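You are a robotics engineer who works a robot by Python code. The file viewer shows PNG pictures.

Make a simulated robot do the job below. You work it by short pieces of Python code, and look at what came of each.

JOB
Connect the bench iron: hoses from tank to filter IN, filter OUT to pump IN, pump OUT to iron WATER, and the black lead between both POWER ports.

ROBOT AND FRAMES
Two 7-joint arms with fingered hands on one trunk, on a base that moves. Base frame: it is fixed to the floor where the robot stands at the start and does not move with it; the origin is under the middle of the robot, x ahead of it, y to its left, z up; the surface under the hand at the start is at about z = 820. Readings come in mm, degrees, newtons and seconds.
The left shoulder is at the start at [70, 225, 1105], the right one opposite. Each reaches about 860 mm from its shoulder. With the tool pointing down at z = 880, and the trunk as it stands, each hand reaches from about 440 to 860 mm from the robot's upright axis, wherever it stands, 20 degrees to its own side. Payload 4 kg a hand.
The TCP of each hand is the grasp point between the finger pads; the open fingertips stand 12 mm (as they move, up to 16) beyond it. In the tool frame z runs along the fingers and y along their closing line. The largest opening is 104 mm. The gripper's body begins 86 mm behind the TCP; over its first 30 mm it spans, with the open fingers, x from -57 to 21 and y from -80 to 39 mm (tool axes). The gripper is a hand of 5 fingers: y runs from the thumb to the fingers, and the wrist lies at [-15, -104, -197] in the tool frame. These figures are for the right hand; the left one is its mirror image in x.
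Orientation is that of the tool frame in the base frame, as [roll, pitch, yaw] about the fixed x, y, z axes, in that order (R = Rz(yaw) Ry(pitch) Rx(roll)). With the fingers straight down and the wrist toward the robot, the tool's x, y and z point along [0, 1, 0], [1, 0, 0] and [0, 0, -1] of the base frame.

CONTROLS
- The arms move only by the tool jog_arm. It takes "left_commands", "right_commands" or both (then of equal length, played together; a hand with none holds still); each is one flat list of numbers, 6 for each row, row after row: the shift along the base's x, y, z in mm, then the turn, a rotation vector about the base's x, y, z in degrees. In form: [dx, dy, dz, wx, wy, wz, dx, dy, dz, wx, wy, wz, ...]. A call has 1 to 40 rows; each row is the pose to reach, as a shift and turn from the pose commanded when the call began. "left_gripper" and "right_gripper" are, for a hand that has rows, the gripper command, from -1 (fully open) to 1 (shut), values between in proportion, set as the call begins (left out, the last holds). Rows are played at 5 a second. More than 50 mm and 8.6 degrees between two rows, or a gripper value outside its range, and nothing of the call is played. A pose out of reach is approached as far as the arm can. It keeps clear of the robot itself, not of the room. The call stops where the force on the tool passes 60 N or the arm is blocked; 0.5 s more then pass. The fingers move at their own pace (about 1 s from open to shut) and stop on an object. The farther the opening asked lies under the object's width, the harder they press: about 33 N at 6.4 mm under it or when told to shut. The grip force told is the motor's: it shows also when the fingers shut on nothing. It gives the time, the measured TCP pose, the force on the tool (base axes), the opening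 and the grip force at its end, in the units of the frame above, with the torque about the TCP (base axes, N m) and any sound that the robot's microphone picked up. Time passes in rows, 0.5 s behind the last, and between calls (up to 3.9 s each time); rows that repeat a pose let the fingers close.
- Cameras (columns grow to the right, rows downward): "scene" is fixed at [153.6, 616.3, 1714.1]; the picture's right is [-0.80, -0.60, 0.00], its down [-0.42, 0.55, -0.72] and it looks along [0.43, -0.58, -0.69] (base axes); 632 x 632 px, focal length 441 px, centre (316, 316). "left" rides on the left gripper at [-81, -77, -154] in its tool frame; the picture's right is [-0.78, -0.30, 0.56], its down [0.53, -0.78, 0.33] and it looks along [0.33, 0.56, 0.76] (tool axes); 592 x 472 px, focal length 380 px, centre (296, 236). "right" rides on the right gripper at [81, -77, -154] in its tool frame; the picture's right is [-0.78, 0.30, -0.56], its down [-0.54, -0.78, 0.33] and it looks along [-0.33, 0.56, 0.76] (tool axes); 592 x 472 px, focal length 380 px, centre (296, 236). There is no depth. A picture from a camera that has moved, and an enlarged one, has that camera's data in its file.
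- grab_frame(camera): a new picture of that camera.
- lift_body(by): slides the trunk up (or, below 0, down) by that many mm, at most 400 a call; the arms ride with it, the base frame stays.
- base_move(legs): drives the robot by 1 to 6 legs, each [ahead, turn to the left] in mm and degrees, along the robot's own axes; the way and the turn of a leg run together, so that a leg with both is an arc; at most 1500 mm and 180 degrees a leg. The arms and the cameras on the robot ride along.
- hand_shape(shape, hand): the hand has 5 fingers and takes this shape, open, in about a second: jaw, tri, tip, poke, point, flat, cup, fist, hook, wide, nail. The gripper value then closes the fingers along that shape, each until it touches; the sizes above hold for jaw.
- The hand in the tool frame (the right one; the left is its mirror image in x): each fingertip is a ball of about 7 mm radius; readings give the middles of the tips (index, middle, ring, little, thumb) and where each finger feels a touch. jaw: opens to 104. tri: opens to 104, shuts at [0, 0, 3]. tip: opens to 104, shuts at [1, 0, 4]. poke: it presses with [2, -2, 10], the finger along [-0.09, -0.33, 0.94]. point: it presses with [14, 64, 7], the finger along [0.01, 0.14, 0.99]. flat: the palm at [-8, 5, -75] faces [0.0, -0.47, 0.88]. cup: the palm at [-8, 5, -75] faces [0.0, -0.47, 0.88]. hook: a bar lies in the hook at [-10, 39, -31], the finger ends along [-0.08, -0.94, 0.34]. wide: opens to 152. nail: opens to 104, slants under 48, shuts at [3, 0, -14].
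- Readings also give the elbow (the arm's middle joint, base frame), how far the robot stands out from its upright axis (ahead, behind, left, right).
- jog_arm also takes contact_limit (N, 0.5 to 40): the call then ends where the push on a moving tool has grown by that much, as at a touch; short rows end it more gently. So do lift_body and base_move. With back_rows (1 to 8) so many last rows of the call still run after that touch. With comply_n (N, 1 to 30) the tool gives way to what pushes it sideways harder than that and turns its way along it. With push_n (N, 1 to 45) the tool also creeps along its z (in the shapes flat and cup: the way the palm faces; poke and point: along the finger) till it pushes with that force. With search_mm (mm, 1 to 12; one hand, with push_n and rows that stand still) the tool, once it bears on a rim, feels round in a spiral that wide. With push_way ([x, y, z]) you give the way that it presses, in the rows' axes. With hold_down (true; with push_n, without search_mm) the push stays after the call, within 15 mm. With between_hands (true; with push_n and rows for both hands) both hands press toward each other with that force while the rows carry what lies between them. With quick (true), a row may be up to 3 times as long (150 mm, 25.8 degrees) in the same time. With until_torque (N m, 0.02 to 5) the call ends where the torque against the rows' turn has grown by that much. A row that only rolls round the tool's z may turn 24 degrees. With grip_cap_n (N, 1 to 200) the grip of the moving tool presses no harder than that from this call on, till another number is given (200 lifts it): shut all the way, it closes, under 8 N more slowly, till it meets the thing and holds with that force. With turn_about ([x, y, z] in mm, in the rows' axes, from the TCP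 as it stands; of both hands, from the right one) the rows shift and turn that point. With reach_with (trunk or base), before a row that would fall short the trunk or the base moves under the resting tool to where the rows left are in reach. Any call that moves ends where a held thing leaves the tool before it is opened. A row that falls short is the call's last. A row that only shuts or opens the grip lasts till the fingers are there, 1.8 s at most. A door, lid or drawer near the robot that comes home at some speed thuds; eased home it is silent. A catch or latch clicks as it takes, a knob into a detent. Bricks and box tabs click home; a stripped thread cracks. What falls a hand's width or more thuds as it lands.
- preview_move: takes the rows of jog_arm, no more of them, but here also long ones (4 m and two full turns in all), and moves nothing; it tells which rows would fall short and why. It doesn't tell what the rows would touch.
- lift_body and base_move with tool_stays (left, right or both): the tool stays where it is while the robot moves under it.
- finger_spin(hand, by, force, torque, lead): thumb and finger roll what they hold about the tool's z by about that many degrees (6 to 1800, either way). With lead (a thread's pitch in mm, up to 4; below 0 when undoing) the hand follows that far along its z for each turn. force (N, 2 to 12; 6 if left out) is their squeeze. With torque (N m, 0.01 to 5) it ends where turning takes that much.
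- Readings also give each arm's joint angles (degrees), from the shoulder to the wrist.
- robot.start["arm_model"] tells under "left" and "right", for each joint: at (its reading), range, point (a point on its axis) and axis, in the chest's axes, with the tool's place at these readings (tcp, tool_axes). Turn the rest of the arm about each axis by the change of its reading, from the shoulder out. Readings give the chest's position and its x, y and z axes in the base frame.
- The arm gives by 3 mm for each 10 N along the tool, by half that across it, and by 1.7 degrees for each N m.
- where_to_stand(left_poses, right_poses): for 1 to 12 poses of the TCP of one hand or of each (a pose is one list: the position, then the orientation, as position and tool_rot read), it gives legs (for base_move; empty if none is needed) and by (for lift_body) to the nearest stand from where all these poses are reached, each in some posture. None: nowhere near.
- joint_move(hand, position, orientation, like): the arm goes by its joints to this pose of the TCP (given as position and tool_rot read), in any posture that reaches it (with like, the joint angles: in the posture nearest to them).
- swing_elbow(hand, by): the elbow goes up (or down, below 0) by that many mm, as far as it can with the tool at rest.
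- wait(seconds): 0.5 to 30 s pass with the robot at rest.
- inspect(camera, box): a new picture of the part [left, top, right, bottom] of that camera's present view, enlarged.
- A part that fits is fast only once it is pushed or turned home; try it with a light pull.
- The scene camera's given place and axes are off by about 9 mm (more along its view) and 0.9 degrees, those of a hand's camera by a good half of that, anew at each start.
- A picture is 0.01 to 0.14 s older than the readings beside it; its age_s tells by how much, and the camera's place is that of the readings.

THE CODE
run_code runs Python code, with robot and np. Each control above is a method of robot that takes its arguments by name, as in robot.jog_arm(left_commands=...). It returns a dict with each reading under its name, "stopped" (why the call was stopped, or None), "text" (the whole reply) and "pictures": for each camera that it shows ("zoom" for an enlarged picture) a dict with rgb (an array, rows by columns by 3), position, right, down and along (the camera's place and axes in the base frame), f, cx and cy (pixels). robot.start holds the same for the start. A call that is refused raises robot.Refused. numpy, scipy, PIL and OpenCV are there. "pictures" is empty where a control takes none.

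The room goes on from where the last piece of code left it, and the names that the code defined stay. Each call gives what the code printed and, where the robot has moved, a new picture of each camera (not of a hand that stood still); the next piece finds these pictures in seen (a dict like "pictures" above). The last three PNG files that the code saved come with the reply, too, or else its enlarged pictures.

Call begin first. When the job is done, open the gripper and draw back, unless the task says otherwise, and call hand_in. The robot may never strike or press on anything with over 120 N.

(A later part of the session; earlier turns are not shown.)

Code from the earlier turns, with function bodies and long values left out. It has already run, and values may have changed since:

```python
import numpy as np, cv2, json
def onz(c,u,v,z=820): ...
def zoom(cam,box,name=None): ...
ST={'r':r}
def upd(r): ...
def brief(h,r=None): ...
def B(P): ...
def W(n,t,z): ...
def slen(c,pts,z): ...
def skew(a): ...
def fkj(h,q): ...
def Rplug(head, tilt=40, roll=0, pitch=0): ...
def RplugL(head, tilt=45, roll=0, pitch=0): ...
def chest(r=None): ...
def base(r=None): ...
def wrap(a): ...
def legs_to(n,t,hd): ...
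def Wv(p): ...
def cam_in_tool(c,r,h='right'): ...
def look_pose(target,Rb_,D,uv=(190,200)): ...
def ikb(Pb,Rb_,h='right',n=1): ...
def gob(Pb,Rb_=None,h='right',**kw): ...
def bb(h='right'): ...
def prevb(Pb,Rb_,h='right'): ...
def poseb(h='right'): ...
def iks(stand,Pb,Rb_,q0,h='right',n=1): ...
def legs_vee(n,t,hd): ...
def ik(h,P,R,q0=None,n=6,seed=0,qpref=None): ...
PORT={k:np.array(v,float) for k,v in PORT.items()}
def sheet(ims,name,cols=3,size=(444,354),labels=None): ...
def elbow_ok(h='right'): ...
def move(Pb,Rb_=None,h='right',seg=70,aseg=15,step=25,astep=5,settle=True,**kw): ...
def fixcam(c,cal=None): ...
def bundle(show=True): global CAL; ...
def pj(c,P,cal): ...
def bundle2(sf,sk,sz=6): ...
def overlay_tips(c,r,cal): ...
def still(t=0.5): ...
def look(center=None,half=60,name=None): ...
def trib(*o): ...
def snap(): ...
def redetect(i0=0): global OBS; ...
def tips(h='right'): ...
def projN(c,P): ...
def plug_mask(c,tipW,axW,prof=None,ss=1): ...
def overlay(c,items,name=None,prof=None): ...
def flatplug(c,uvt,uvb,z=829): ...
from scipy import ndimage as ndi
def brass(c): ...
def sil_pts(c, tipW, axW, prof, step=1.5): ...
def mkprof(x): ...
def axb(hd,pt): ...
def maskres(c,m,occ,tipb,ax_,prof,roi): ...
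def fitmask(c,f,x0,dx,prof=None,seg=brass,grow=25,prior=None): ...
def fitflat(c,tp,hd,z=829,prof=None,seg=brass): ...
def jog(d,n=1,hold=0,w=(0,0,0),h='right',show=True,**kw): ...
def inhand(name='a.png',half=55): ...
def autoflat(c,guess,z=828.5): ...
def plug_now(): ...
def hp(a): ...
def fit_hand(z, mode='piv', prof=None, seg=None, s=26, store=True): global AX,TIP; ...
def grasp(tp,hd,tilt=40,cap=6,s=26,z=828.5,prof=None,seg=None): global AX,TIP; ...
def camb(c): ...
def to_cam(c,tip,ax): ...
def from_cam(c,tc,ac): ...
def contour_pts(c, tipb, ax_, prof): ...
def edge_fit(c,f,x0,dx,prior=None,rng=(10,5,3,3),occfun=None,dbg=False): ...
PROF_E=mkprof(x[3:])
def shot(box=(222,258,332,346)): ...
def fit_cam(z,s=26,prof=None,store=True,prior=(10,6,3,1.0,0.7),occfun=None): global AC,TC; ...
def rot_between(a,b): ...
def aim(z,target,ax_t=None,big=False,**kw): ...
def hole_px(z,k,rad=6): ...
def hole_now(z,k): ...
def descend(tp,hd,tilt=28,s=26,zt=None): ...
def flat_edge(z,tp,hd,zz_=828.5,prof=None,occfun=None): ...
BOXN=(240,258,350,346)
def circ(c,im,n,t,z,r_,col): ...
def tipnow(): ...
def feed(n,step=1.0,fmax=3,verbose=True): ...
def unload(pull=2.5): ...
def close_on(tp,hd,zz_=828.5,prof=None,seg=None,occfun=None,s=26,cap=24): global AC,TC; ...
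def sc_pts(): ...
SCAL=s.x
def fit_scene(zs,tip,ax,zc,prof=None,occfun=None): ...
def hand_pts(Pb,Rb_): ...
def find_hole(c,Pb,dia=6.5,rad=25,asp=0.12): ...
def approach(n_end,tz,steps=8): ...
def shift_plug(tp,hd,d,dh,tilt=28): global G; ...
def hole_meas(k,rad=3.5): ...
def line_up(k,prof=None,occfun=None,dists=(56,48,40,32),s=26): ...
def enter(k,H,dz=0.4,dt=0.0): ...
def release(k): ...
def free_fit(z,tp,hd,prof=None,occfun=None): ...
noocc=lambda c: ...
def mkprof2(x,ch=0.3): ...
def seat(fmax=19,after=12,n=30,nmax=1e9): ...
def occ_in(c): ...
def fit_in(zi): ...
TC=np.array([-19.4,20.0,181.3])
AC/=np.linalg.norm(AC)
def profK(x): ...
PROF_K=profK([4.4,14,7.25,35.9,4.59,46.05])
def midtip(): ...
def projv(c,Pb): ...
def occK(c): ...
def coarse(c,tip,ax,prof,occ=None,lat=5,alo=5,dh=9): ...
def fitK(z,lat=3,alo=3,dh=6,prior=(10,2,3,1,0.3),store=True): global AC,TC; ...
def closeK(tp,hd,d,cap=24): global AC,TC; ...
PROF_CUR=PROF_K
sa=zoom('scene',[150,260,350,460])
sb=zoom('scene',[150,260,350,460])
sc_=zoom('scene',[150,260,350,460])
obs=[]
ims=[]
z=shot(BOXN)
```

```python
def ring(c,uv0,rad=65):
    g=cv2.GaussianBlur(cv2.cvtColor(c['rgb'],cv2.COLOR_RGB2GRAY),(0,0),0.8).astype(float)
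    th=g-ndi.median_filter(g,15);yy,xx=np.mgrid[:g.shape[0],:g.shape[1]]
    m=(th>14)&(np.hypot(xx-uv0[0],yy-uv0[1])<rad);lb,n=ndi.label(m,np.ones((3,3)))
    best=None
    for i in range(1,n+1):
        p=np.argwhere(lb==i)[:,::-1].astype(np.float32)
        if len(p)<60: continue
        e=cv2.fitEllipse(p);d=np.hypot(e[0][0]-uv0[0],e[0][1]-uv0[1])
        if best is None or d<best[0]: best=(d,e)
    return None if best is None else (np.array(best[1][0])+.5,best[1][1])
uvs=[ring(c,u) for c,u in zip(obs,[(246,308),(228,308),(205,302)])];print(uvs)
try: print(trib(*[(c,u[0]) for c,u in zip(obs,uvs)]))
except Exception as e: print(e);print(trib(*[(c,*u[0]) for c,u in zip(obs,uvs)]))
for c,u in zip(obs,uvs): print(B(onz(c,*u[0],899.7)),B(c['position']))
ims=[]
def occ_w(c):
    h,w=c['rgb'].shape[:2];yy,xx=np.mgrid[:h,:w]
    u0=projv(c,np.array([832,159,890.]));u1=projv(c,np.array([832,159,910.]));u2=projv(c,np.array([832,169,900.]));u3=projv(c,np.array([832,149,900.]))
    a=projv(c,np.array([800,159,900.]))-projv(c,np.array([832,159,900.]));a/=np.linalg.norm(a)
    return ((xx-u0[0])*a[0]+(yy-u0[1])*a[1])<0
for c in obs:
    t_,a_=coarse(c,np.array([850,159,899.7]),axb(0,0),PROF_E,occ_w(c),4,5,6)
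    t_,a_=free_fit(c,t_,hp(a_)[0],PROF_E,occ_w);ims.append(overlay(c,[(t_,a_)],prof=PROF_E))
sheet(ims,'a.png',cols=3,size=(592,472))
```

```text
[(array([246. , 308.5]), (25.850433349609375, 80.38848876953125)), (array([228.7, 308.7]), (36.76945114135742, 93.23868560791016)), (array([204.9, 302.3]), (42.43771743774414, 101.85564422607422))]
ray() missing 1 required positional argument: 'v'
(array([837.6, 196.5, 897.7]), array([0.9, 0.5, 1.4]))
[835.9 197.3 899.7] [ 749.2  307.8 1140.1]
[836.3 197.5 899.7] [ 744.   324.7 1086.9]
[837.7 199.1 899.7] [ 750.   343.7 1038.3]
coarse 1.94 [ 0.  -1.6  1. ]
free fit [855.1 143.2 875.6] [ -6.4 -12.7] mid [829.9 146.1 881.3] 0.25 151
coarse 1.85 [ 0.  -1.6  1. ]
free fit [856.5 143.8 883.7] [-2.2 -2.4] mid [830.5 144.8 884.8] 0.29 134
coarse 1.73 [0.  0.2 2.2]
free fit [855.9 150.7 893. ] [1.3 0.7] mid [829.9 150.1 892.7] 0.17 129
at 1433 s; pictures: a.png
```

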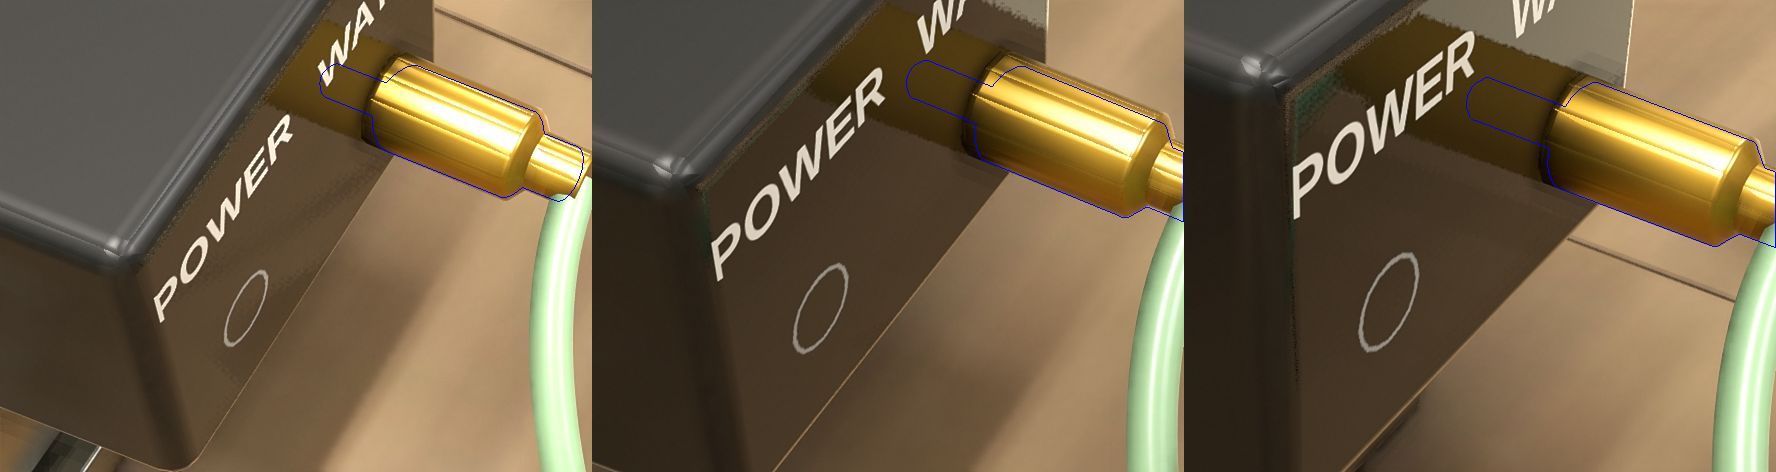

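```python
PORT['ipow']=np.array([837,198.3,899.7])
z=shot(BOXN);tip,ax=from_cam(z,TC,AC);P,R=poseb();dR=rot_between(ax,axb(0,2));R1=dR@R
q=ST['r']['right_joint angles'];b=base();zt=chest()[0][2]
for st in [(*b,zt),(58,0,84,zt),(*b,zt-50),(58,0,84,zt-40),(64,60,84,zt-40)]:
    print(st)
    for n_ in [790,855,875]:
        P1=np.array([n_,198.3,899.7])+dR@(P-tip);print('  ',P1,iks(st,P1,R1,q))
print(tips()-tip, (dR@(tips()-tip).T).T)
```

```text
(np.float64(51.73456267207621), np.float64(-60.616293396487215), np.float64(83.99029950380357), np.float64(1248.0))
   [760.7 192.2 885.4] (0.0, array([  53,   14,   74,   52, -105,  -93,  113]), 22, array([ 410.,  228., 1063.]))
   [825.7 192.2 885.4] (0.0, array([ 56,  36,  59,  16, -89, -97, 127]), 14, array([ 514.,  181., 1116.]))
   [845.7 192.2 885.4] (12.1, array([ 60,  43,  46,   2, -78, -96, 133]), 0, array([ 517.,  173., 1110.]))
(58, 0, 84, np.float64(1248.0))
   [760.7 192.2 885.4] (0.0, array([  48,   10,   77,   68, -103,  -87,  103]), 28, array([ 390.,  279., 1037.]))
   [825.7 192.2 885.4] (0.0, array([ 49,  24,  74,  48, -99, -89, 109]), 26, array([ 465.,  253., 1060.]))
   [845.7 192.2 885.4] (0.0, array([ 49,  30,  71,  38, -96, -90, 113]), 25, array([ 491.,  240., 1073.]))
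(np.float64(51.73456267207621), np.float64(-60.616293396487215), np.float64(83.99029950380357), np.float64(1198.0))
   [760.7 192.2 885.4] (0.0, array([  57,   13,   74,   59, -109,  -93,  106]), 22, array([ 401.,  244., 1030.]))
   [825.7 192.2 885.4] (0.0, array([  59,   29,   68,   34, -102,  -96,  114]), 19, array([ 484.,  208., 1060.]))
   [845.7 192.2 885.4] (0.0, array([ 62,  39,  57,  16, -92, -99, 122]), 14, array([ 524.,  183., 1090.]))
(58, 0, 84, np.float64(1208.0))
   [760.7 192.2 885.4] (0.0, array([  52,    9,   76,   73, -106,  -87,   98]), 28, array([ 388.,  292., 1011.]))
   [825.7 192.2 885.4] (0.0, array([  52,   23,   74,   54, -103,  -89,  103]), 26, array([ 458.,  268., 1031.]))
   [845.7 192.2 885.4] (0.0, array([  53,   28,   72,   46, -101,  -90,  106]), 25, array([ 482.,  256., 1042.]))
(64, 60, 84, np.float64(1208.0))
   [760.7 192.2 885.4] (0.0, array([  47,    8,   79,   84, -101,  -82,   90]), 31, array([384., 338., 990.]))
   [825.7 192.2 885.4] (0.0, array([  48,   20,   78,   68, -100,  -84,   95]), 31, array([ 449.,  318., 1007.]))
   [845.7 192.2 885.4] (0.0, array([ 48,  24,  77,  61, -99, -84,  97]), 31, array([ 470.,  309., 1014.]))
[[-28.8 -11.7  -3.4]
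 [-58.6  12.4  27.9]
 [-75.9  14.1  26.5]
 [-88.8  16.3  26.5]
 [-28.   11.7  -9.1]] [[-29.3 -11.    1.2]
 [-53.2  13.7  36.8]
 [-70.4  15.9  38.2]
 [-83.1  18.3  40.2]
 [-28.8  12.4  -4.6]]
at 1433 s; pictures: scene, 1927_zoom.png
```

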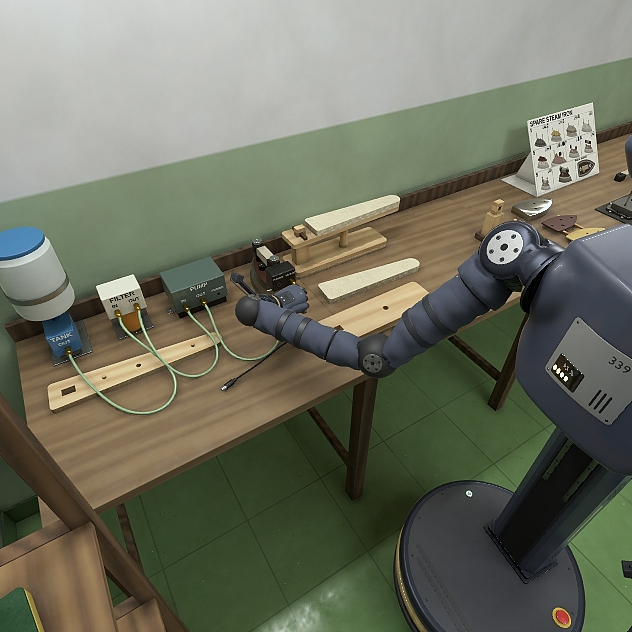

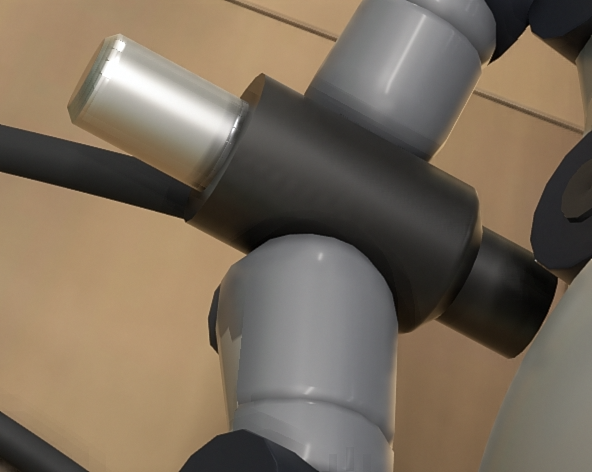

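```python
r=upd(robot.base_move(legs=[[70,0]],tool_stays='right'));print(r['stopped']);bb();print(base())
z=shot(BOXN);ims=[fitK(z)]
aim(z,[775,198.3,903],axb(0,2),big=True,contact_limit=3)
z=shot(BOXN);ims.append(fitK(z))
aim(z,[785,198.3,900],axb(0,2),contact_limit=3)
def ring_meas(k):
    zh=look(PORT[k],45);u=ring(zh,projv(zh,PORT[k]),80)
    if u is None: return zh,None,None
    im=zh['rgb'].copy();cv2.drawMarker(im,(int(u[0][0]),int(u[0][1])),(0,255,0),0,12,1);zh=dict(zh);zh['rgb']=im
    return zh,u[0],B(onz(zh,*u[0],PORT[k][2]))
ob2=[]
for d in [0,8,8,8]:
    if d: r=jog([d,0,0],3,2,show=False,contact_limit=2)
    zh,u,H=ring_meas('ipow');t_,a_=from_cam(zh,TC,AC);print('hole',H,'tip',t_,np.array(hp(a_)),r['stopped'],r.get('right_touch'));ims.append(zh['rgb']);ob2.append((zh,u))
sheet(ims,'a.png',cols=3)
```

```text
None
P [736.3 203.5 894.5] F [ 0.6 -0.8 -0.9] w 7.4 gf 11.3 q [  30    8   56   79  -84 -100  107] el [371. 221. 973.] stop None
[58.2  5.8 84. ]
coarse 2.11 [ 6.  -0.3 -0.2]
tip [761.3 213.4 914.6] head/pitch [ 7.2 11.1] was [ 7.2 11. ] shift [-0.1 -0.2 -0.2] err 0.54 377
P [746.6 190.6 889.8] F [0.1 0.2 0.1] w 7.4 gf 11.2 q [  37   14   62   69  -86 -103  104] el [ 406.  242. 1001.] stop None
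coarse 2.16 [ 6.  -0.   0.6]
tip [773.7 201.  902.8] head/pitch [6.7 2. ] was [6.4 1.9] shift [-0.1 -0.1 -0.2] err 0.45 395
P [756.6 190.5 883.9] F [0.4 0.5 0.4] w 7.4 gf 11.3 q [  43   18   67   58  -90 -105  112] el [ 435.  254. 1028.] stop None
hole [838.8 192.8 899.7] tip [785.7 198.8 897.5] [-0.3  2.1] None [[3.5, 6.0, -12.8], None, None, None, [4.0, -9.1, -15.3]]
hole [836.9 192.5 899.7] tip [793.6 198.9 897.4] [-0.3  2.1] None [[4.7, 5.4, -12.7], None, None, None, [3.3, -8.9, -15.2]]
hole None tip [801.8 197.3 898.7] [-0.5  2.1] None [[4.4, 6.1, -13.6], None, None, None, [4.8, -8.2, -13.8]]
hole None tip [809.4 199.1 899.7] [-0.3  2.1] None [[5.2, 6.0, -12.5], None, None, None, [4.7, -8.8, -13.4]]
at 1445 s; pictures: scene, right, left, a.png
```

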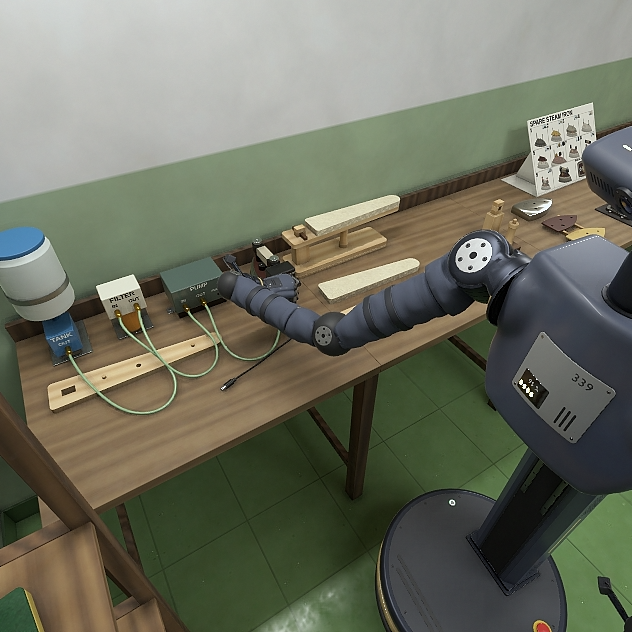

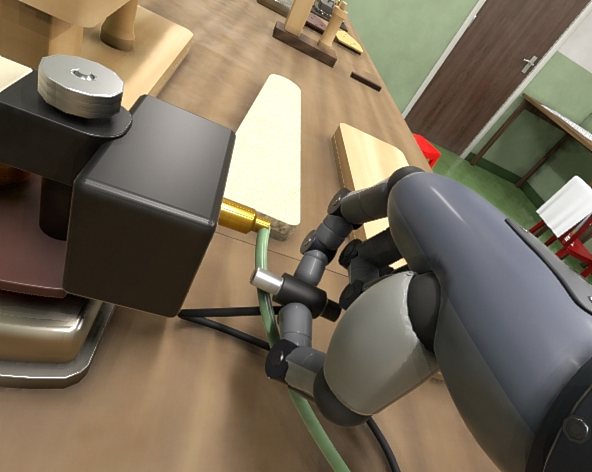

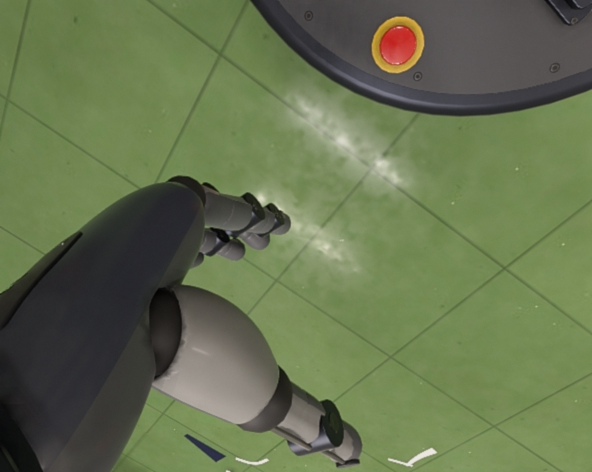

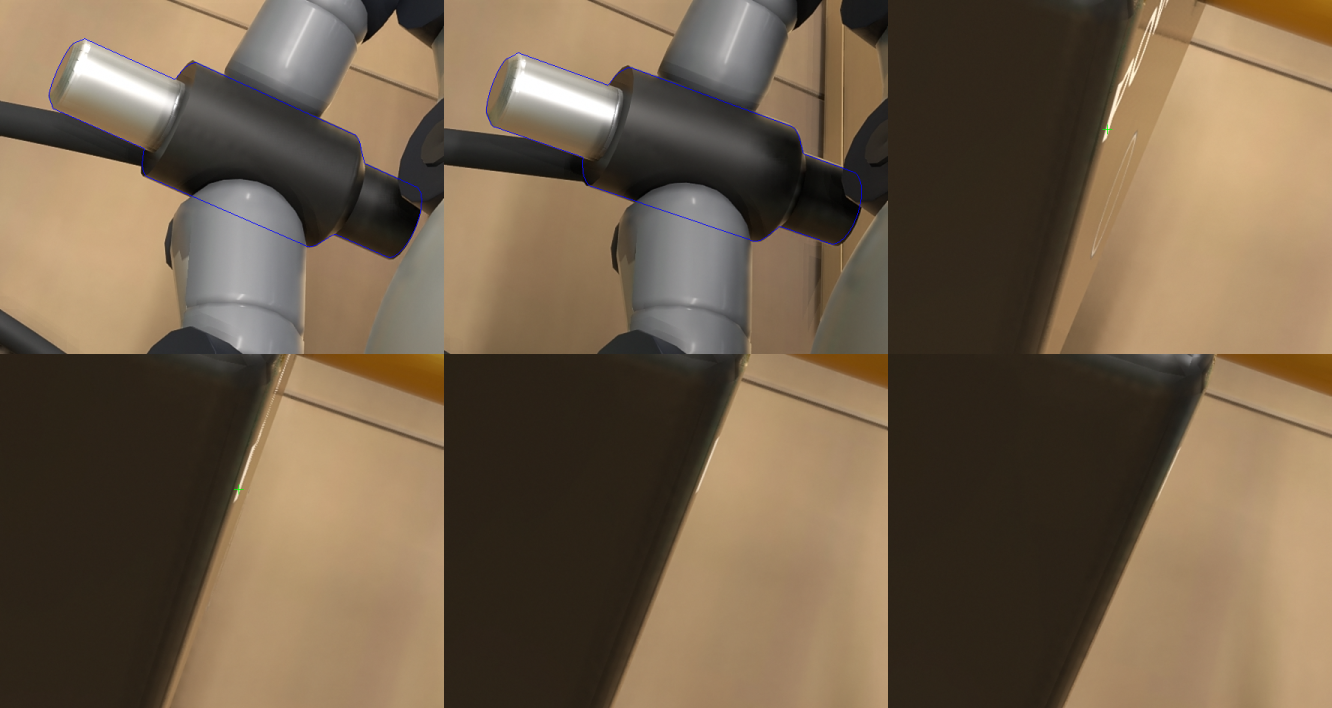

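```python
r=jog([-45,5,12],10,2,contact_limit=2.5)
q=ST['r']['right_joint angles'];b=base();zt=chest()[0][2]
for P,hd,ro in [([700,190,950],5,-10),([650,70,960],10,-5),([600,80,930],15,-5),([660,160,905],5,-15)]:
    print('  ',P,hd,iks((*b,zt),P,Rplug(hd,15,ro),q))
s=zoom('scene',[200,260,340,400],'a.png')
```

```text
P [736.2 197.  896.5] F [ 0.2  0.3 -0.6] w 7.4 gf 11.1 q [  45   14   69   65  -96 -104  109] el [ 407.  269. 1029.] stop None
   [700, 190, 950] 5 (0.0, array([ 54,  -3,  78,  99, -99, -81,  84]), 20, array([ 318.,  320., 1057.]))
   [650, 70, 960] 10 (0.0, array([ 51,  -6,  88, 127, -80, -72,  54]), 17, array([ 300.,  309., 1041.]))
   [600, 80, 930] 15 (0.0, array([ 34, -18,  80, 134, -70, -82,  60]), 5, array([227., 239., 983.]))
   [660, 160, 905] 5 (0.0, array([ 42, -10,  76, 103, -95, -83,  88]), 13, array([ 276.,  279., 1008.]))
at 1448 s; pictures: scene, right, a.png
```

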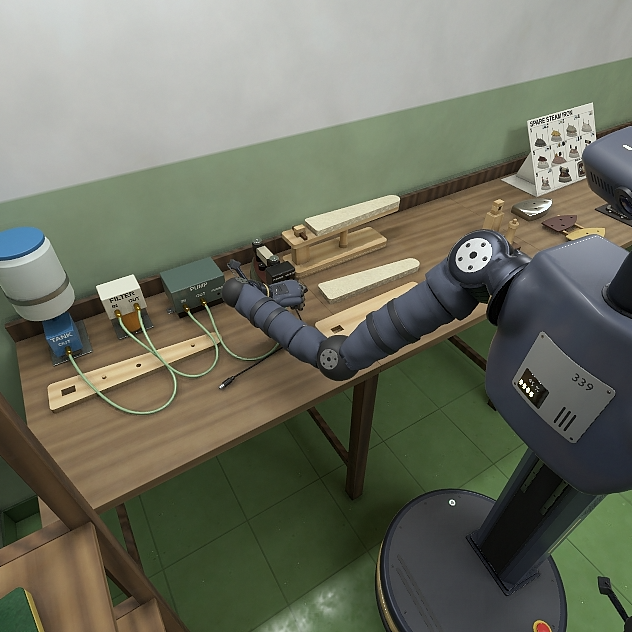

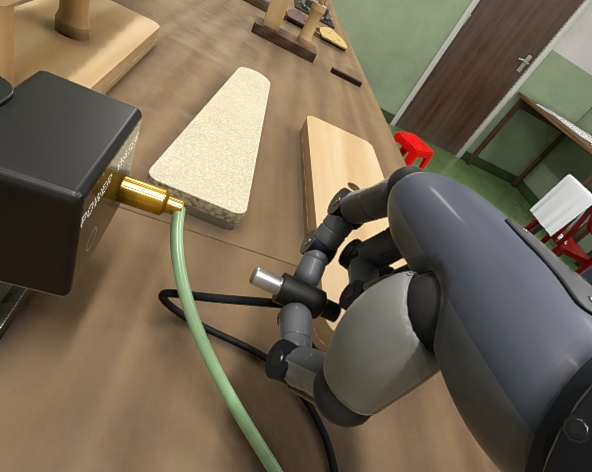

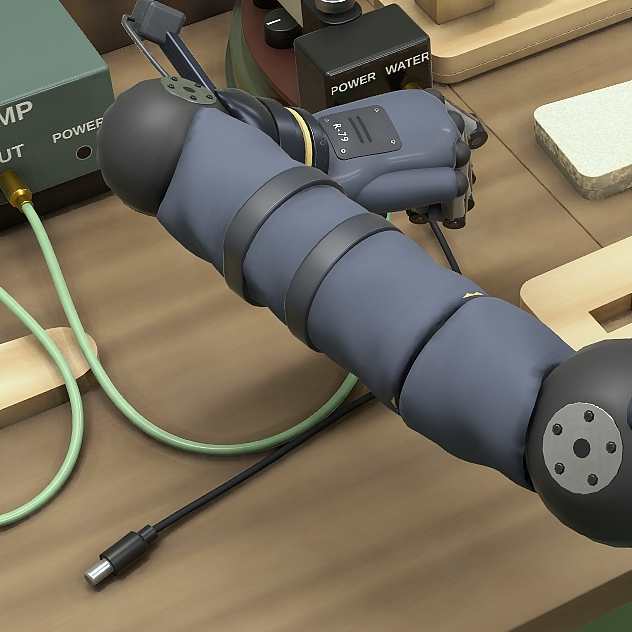

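```python
c=look()
for uv in [(163,296),(200,297),(270,303),(215,335),(262,357),(315,420),(330,468)]: print(uv,B(onz(c,*uv,823)),B(onz(c,*uv,850)))
print(B(c['position']))
sc=fixcam(s,SCAL)
for uv in [(435,225),(460,275),(372,397),(270,460),(155,530),(90,578)]: print(uv,B(onz(sc,*uv,823)),B(onz(sc,*uv,870)))
```

```text
(163, 296) [796.9 155.6 823. ] [797.5 176.9 850. ]
(200, 297) [773.2 147.7 823. ] [776.8 170.  850. ]
(270, 303) [720.8 134.4 823. ] [731.1 158.4 850. ]
(215, 335) [757.9 174.5 823. ] [763.5 193.5 850. ]
(262, 357) [724.1 181.7 823. ] [734.  199.8 850. ]
(315, 420) [686.  215.9 823. ] [700.7 229.6 850. ]
(330, 468) [677.5 241.8 823. ] [693.3 252.1 850. ]
[ 801.7  323.4 1035. ]
(435, 225) [792.2 165.  823. ] [745.8 189.7 870. ]
(460, 275) [741.1 175.1 823. ] [697.5 199.3 870. ]
(372, 397) [674.7 275.7 823. ] [634.5 294.6 870. ]
(270, 460) [660.8 351.6 823. ] [621.4 366.5 870. ]
(155, 530) [646.9 431.5 823. ] [608.3 442.2 870. ]
(90, 578) [633.9 476.6 823. ] [595.9 484.9 870. ]
at 1450 s; pictures: scene
```

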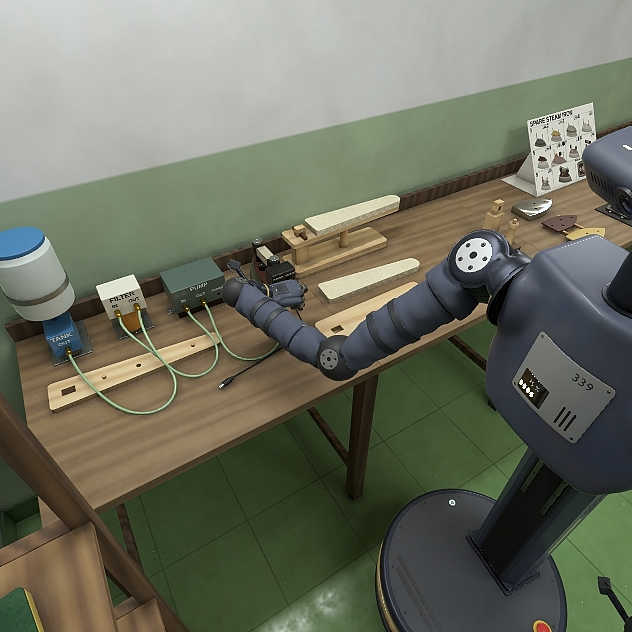

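```python
r=upd(robot.base_move(legs=[[-70,0]],tool_stays='right'));print(r['stopped']);print(base())
ok=move([690,170,960],Rplug(8,15,-10),step=10,astep=3,contact_limit=2.5)
ok=ok and move([640,40,1005],Rplug(15,15,-3),step=10,astep=3,contact_limit=2.5)
sa=zoom('scene',[200,250,370,420]);ca=look()
ok=ok and move([590,90,930],Rplug(20,15,-3),step=10,astep=3,contact_limit=2.5)
sb=zoom('scene',[200,250,370,420]);cb=look()
sheet([sa['rgb'],ca['rgb'],sb['rgb'],cb['rgb']],'a.png',cols=2,size=(600,520))
```

```text
None
[ 53.6 -57.5  84. ]
P [687.5 167.7 960.1] F [-0.4  0.  -0. ] w 7.7 gf 10.9 q [ 47  -2  65  95 -93 -93  85] el [ 314.  231. 1028.] stop None
P [ 642.3   40.3 1005.3] F [ 0.  -0.2 -0.3] w 8.2 gf 11.0 q [ 35   0  66 130 -74 -99  52] el [319. 177. 982.] stop None
P [590.   89.1 930.3] F [-0.5  0.  -0.4] w 7.5 gf 10.6 q [  12   -8   50  129  -62 -110   75] el [260.  69. 929.] stop None
at 1471 s; pictures: scene, right, left, a.png
```

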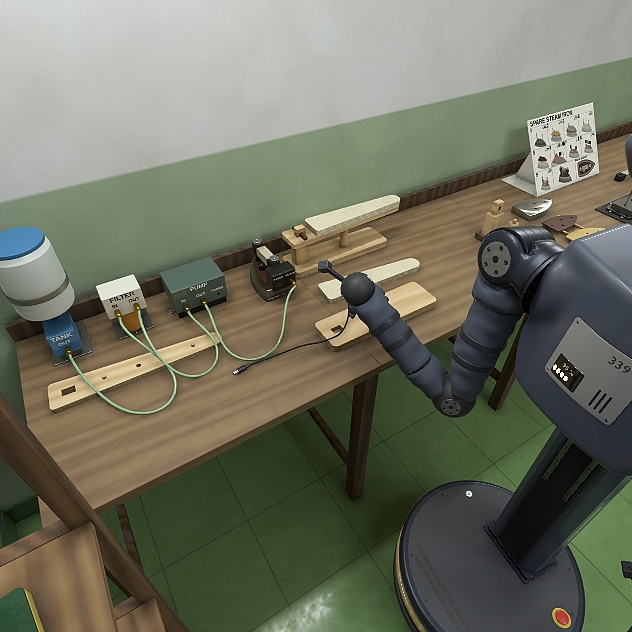

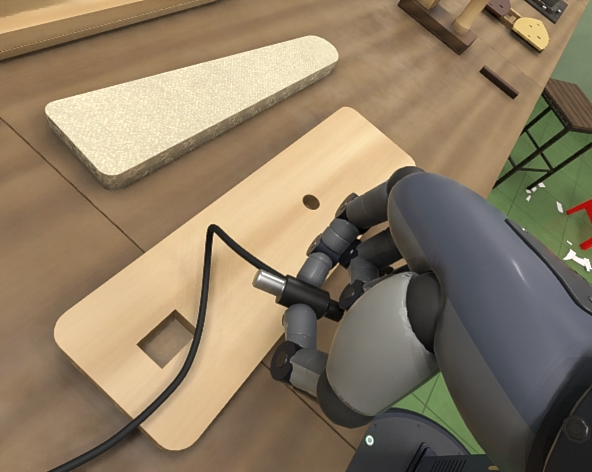

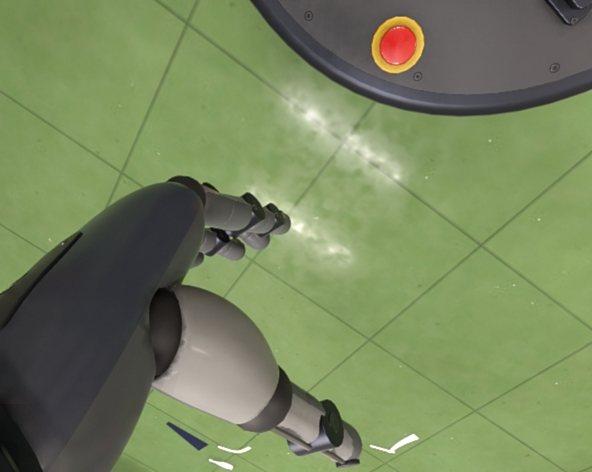

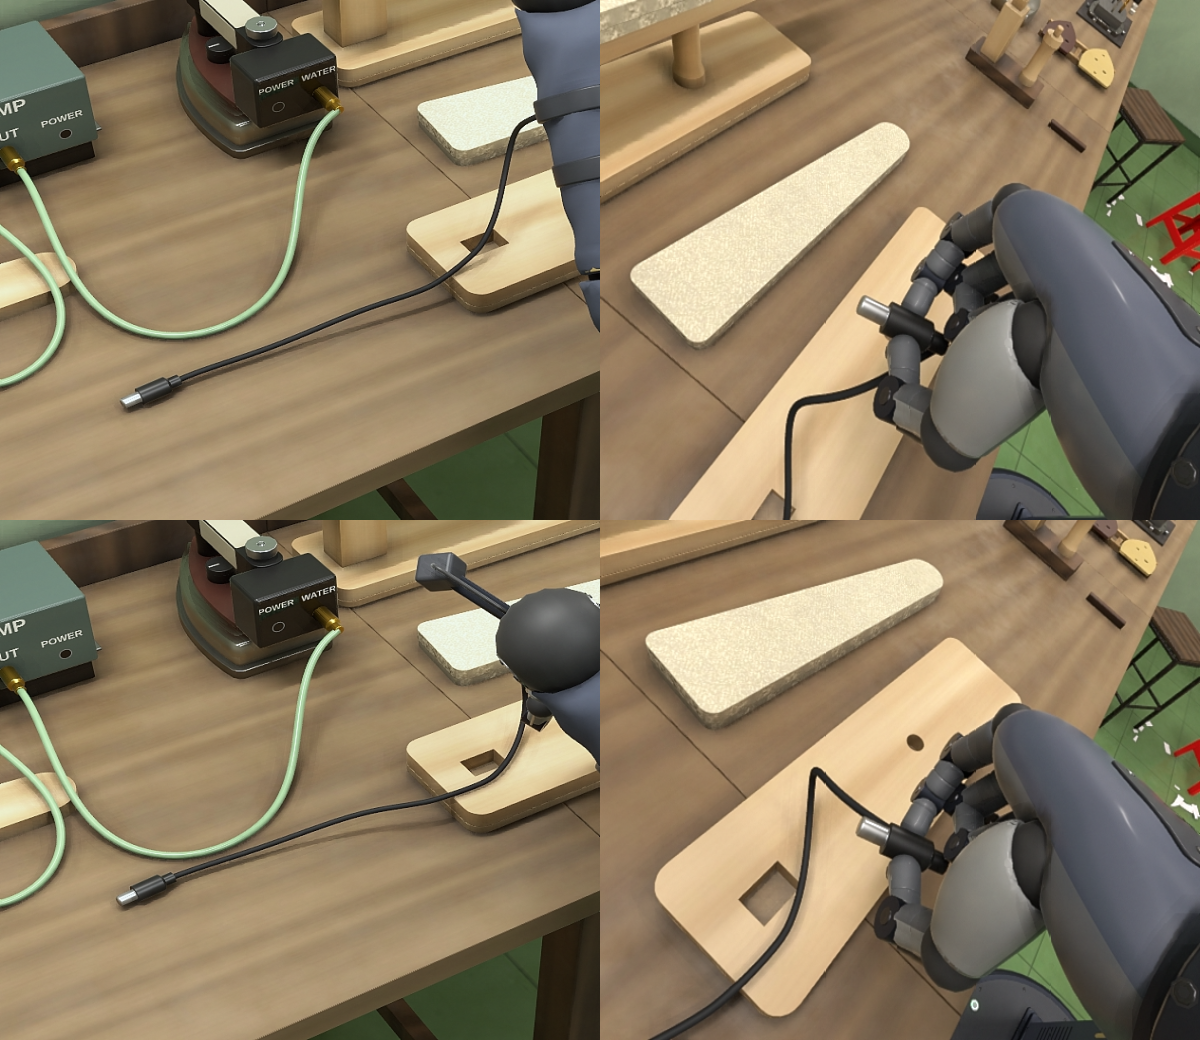

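```python
ok=move([680,100,955],Rplug(10,15,-5),step=8,astep=3,contact_limit=2.5)
ca=look()
ok=ok and move([770,150,955],Rplug(3,15,-8),step=8,astep=3,contact_limit=2.5)
sb=zoom('scene',[200,250,370,420]);cb=look()
sheet([ca['rgb'],sb['rgb'],cb['rgb']],'a.png',cols=3,size=(600,520))
```

```text
P [678.8 100.2 954.3] F [-0.   0.1  0.2] w 7.4 gf 10.4 q [  28    4   58  110  -72 -106   76] el [341. 144. 964.] stop None
P [771.  149.8 953.5] F [ 0.   0.2 -0.4] w 7.4 gf 11.2 q [ 44  16  62  78 -82 -99  91] el [ 414.  196. 1028.] stop None
at 1486 s; pictures: scene, right, a.png
```

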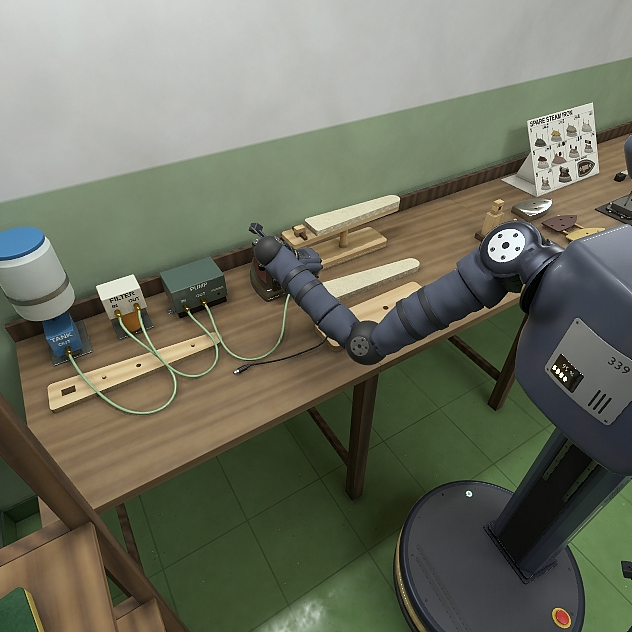

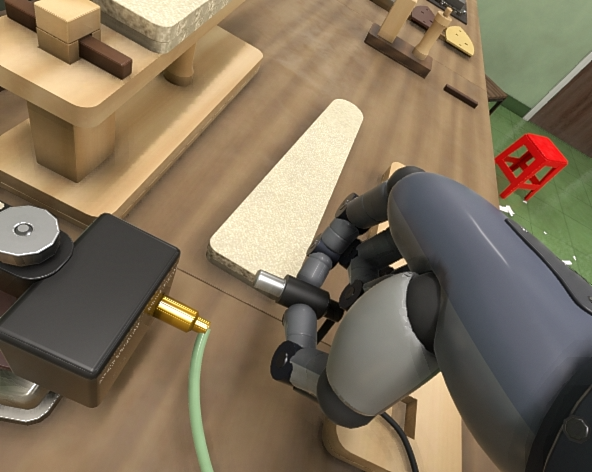

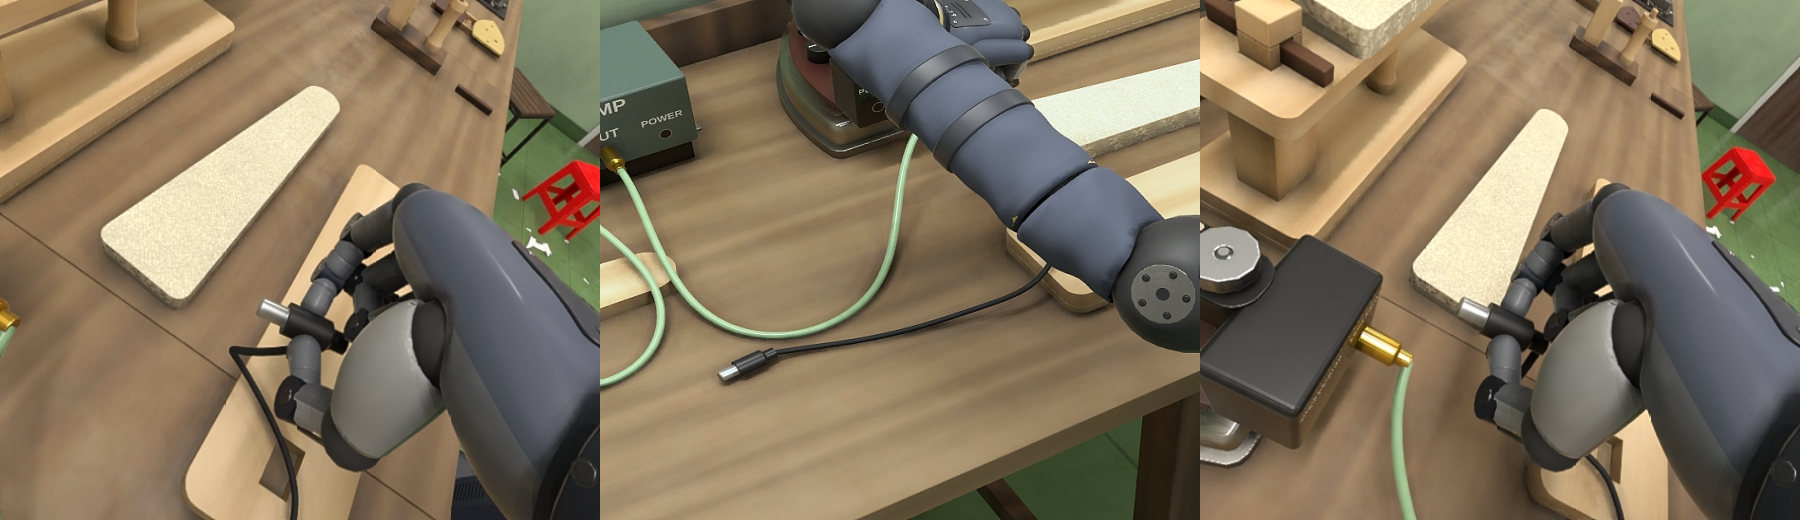

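```python
ok=move([745,200,925],Rplug(0,17,0),step=8,astep=3,contact_limit=2.5)
r=upd(robot.base_move(legs=[[70,0]],tool_stays='right'));print(r['stopped']);print(base())
ob2=[];ims=[]
for P,R_ in [([735,200,900],Rplug(0,20,15)),([738,200,895],Rplug(0,18,0)),([735,195,893],Rplug(0,15,-10)),([730,192,890],Rplug(0,14,-20))]:
    ok=move(P,R_,step=8,astep=3,contact_limit=2.5)
    if not ok: break
    zh,u,H=ring_meas('ipow');print(H,B(zh['position']));ims.append(zh['rgb']);ob2.append((zh,u))
z=shot(BOXN);ims.append(fitK(z,dh=9));print(TC,AC)
print(trib(*[(c,*u) for c,u in ob2 if u is not None]))
sheet(ims,'a.png',cols=3)
```

```text
P [744.  200.5 926.7] F [-0.1 -0.1 -0.2] w 7.4 gf 11.2 q [ 47  11  63  78 -78 -99 101] el [ 385.  215. 1031.] stop None
None
[57.2  4.8 83.9]
P [733.6 200.7 900.4] F [ 0.4  0.2 -0.3] w 7.4 gf 10.9 q [ 40   5  75 101 -62 -93  90] el [ 358.  261. 1002.] stop None
[836.6 197.5 899.7] [ 760.5  232.1 1096.2]
P [738.  201.4 896.1] F [0.3 0.2 0.2] w 7.4 gf 10.8 q [ 39   6  69  91 -74 -94  95] el [362. 257. 997.] stop None
[836.1 198.2 899.7] [ 768.2  282.4 1076.6]
P [734.5 194.1 892.1] F [ 0.1  0.  -0.1] w 7.4 gf 11.2 q [ 38   8  66  83 -82 -98  97] el [376. 250. 995.] stop None
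[836.  198.1 899.7] [ 775.7  306.3 1053.1]
P [729.9 191.5 891. ] F [ 0.3 -0.  -0.3] w 7.4 gf 11.1 q [  36    9   63   76  -88 -100  100] el [382. 246. 990.] stop None
[835.7 200.1 899.7] [ 774.8  328.7 1028.6]
coarse 2.12 [-4.5  0.3 -0.6]
tip [757.7 201.5 904.7] head/pitch [6.7 2.2] was [5.8 1.7] shift [ 0.  -0.1  0.1] err 0.48 389
[-18.8  19.5 176.3] [-0.9 -0.4 -0.3]
(array([837.2, 196.9, 897.1]), array([0.4, 0.1, 0.6, 0.4]))
at 1501 s; pictures: scene, right, left, a.png
```

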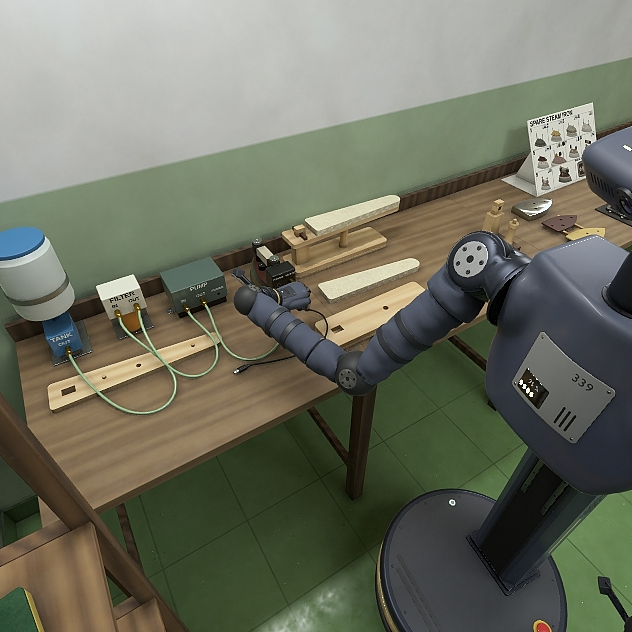

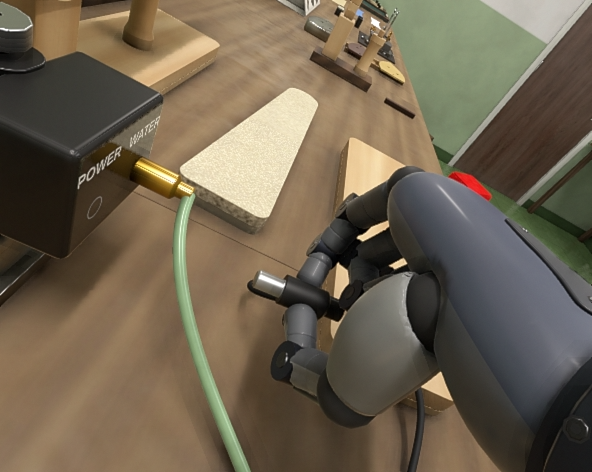

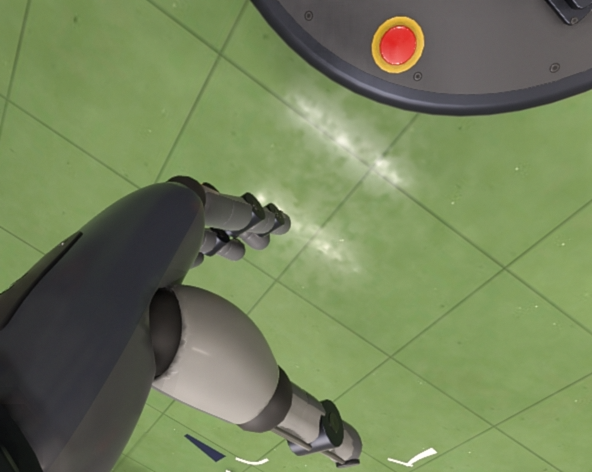

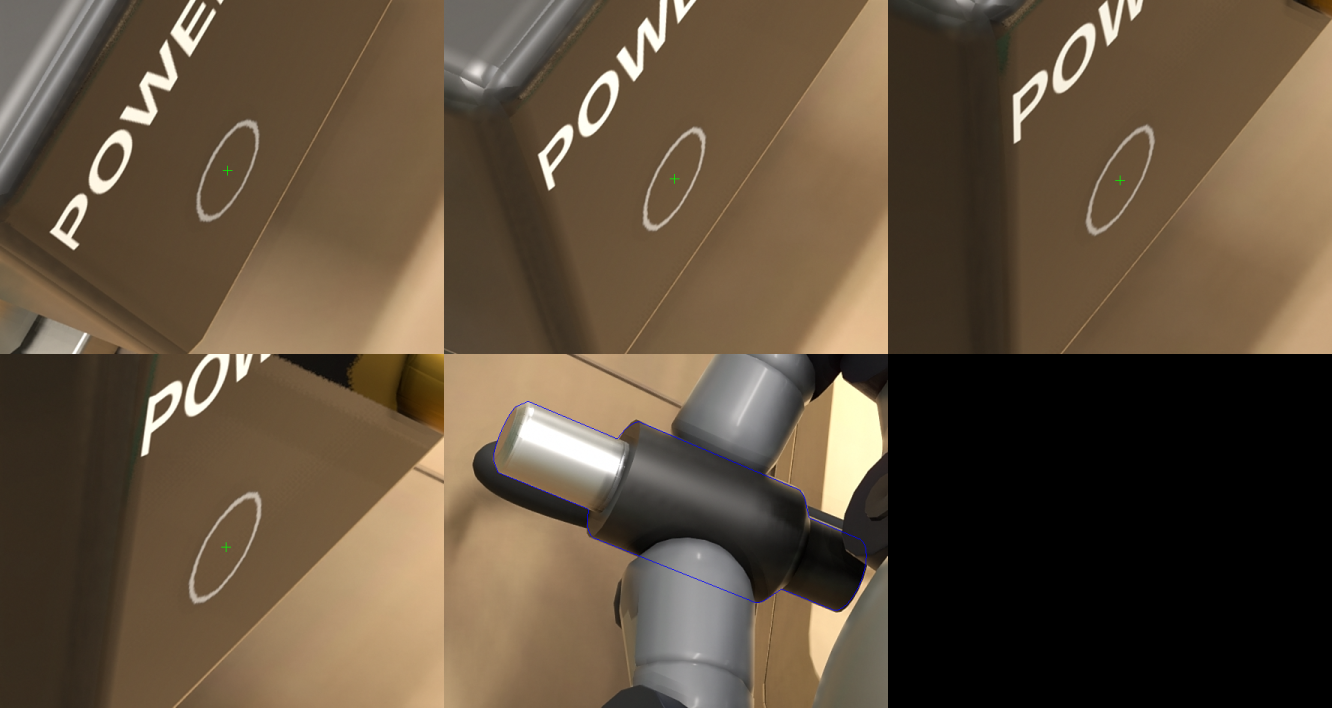

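```python
PORT['ipow']=np.array([837.3,196.8,897.3])
def pinch(): return TC-26*AC
print('pinch',pinch(),np.round(AC,3).tolist())
TCs,ACs=TC.copy(),AC.copy()
for i in range(2):
    fit_cam(z,prof=PROF_K,prior=(10,10,3,1,10),occfun=occK);print('free',TC,pinch(),np.round(AC,3).tolist())
TC,AC=TCs,ACs
aim(z,[785,196.8,898],axb(0,1.5),big=True,contact_limit=2.5)
z=shot(BOXN);ims=[fitK(z,dh=9)];print(TC,pinch())
aim(z,[803,196.8,897.3],axb(0,1.5),contact_limit=2.5)
approach(829,[196.8,897.3])
z=shot(BOXN);ims.append(fitK(z,dh=9));print(TC,pinch());print(ST['r'].get('right_touch'))
sheet(ims,'a.png',cols=2,size=(592,472))
```

```text
pinch [  4.   29.9 182.9] [-0.879, -0.402, -0.256]
tip [757.7 201.2 904.4] head/pitch [6.5 2. ] was [6.7 2.2] shift [0.  0.  0.3] err 0.47 387
free [-18.9  19.5 176.7] [  4.   30.  183.2] [-0.88, -0.402, -0.252]
tip [757.7 201.3 904.5] head/pitch [6.5 2. ] was [6.5 2. ] shift [ 0.  -0.  -0.1] err 0.48 387
free [-18.9  19.5 176.6] [  4.   30.  183.1] [-0.88, -0.402, -0.251]
P [756.3 191.2 885.5] F [-0.1  0.  -0.1] w 7.4 gf 10.2 q [  41   17   65   63  -88 -104  107] el [ 426.  248. 1017.] stop None
coarse 1.9 [ 0.  -0.   0.2]
tip [784.8 196.9 898.5] head/pitch [-1.1  0.2] was [-0.1  1.3] shift [ 0.  -0.3  0. ] err 0.49 383
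[-19.   19.5 176.9] [  4.1  29.9 182.9]
P [774.5 190.4 882.3] F [ 0.3  0.5 -0.1] w 7.4 gf 11.1 q [  41   20   65   58  -88 -102  110] el [ 441.  246. 1021.] stop None
t [196.3 196.8 195.6 195.6 195.8 197.3 198.1 197.2 195.4] z [895.6 895.5 897.1 897.4 896.5 896.9 895.9 895.7 897.3] n 827.4356038336705
correct [0.3 0.7]
coarse 2.08 [ 0.  -0.   0.2]
tip [827.3 195.5 897.2] head/pitch [0.1 2.2] was [-0.3  1.8] shift [-0.  -0.2  0.1] err 0.54 380
[-18.9  19.5 176.8] [  4.   29.9 183.1]
[[3.1, 5.7, -13.0], None, None, None, [3.5, -8.7, -15.1]]
at 1512 s; pictures: scene, right, a.png
```

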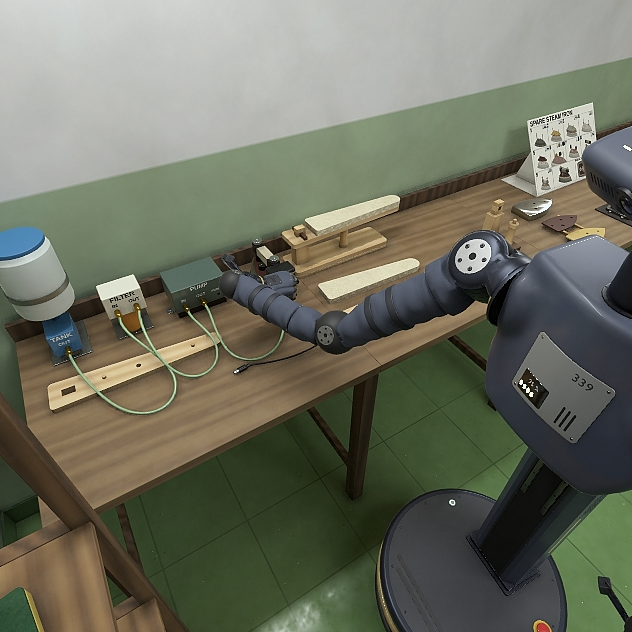

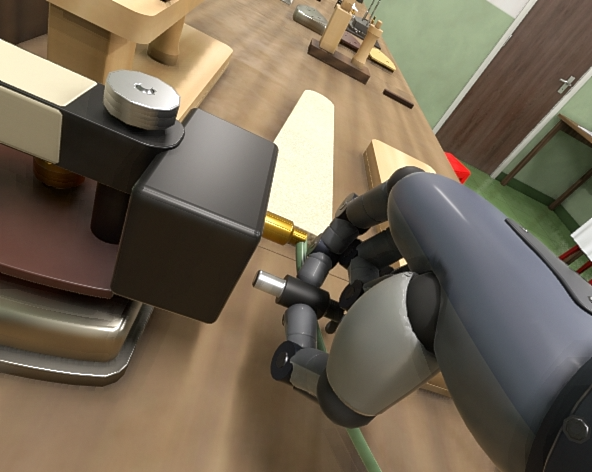

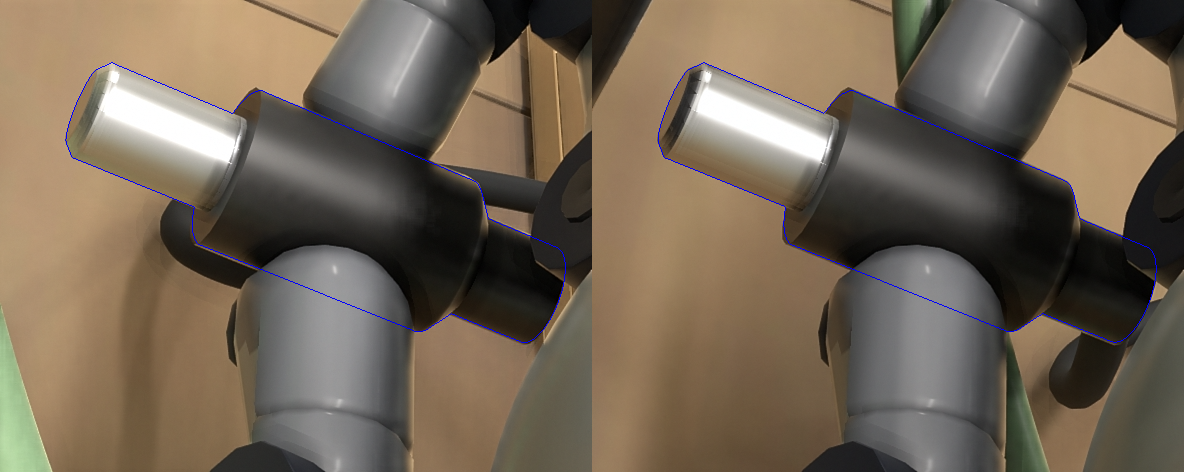

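```python
jog([4,0,0],3,2,contact_limit=2)
z,t_,F=feed(12,fmax=2.6)
overlay(z,[from_cam(z,TC,AC)],'a.png',prof=PROF_CUR)
```

```text
P [804.7 190.9 883. ] F [ 0.1  0.4 -0.3] w 7.4 gf 10.5 q [  44   26   65   48  -87 -101  113] el [ 471.  239. 1046.] stop None
0 [832.5 196.7 897.3] [-0.   0.2 -0.2] 7.4 11.0  
1 [833.3 196.7 897.3] [-0.2 -0.1  0. ] 7.4 10.2  
2 [835.4 196.3 898.2] [ 0.1 -0.1 -0.3] 7.4 10.9  
3 [836.3 197.3 897.2] [-0.4  0.1 -0.3] 7.4 10.5  
4 [837.5 195.8 897.8] [-0.1 -0.2 -0.2] 7.4 11.3  
5 [838.  197.6 897.3] [-1.9  0.2 -0. ] 7.4 10.2  
6 [838.1 197.6 897.2] [-3.4 -0.2  0. ] 7.4 23.9
at 1520 s; pictures: scene, right, a.png
```

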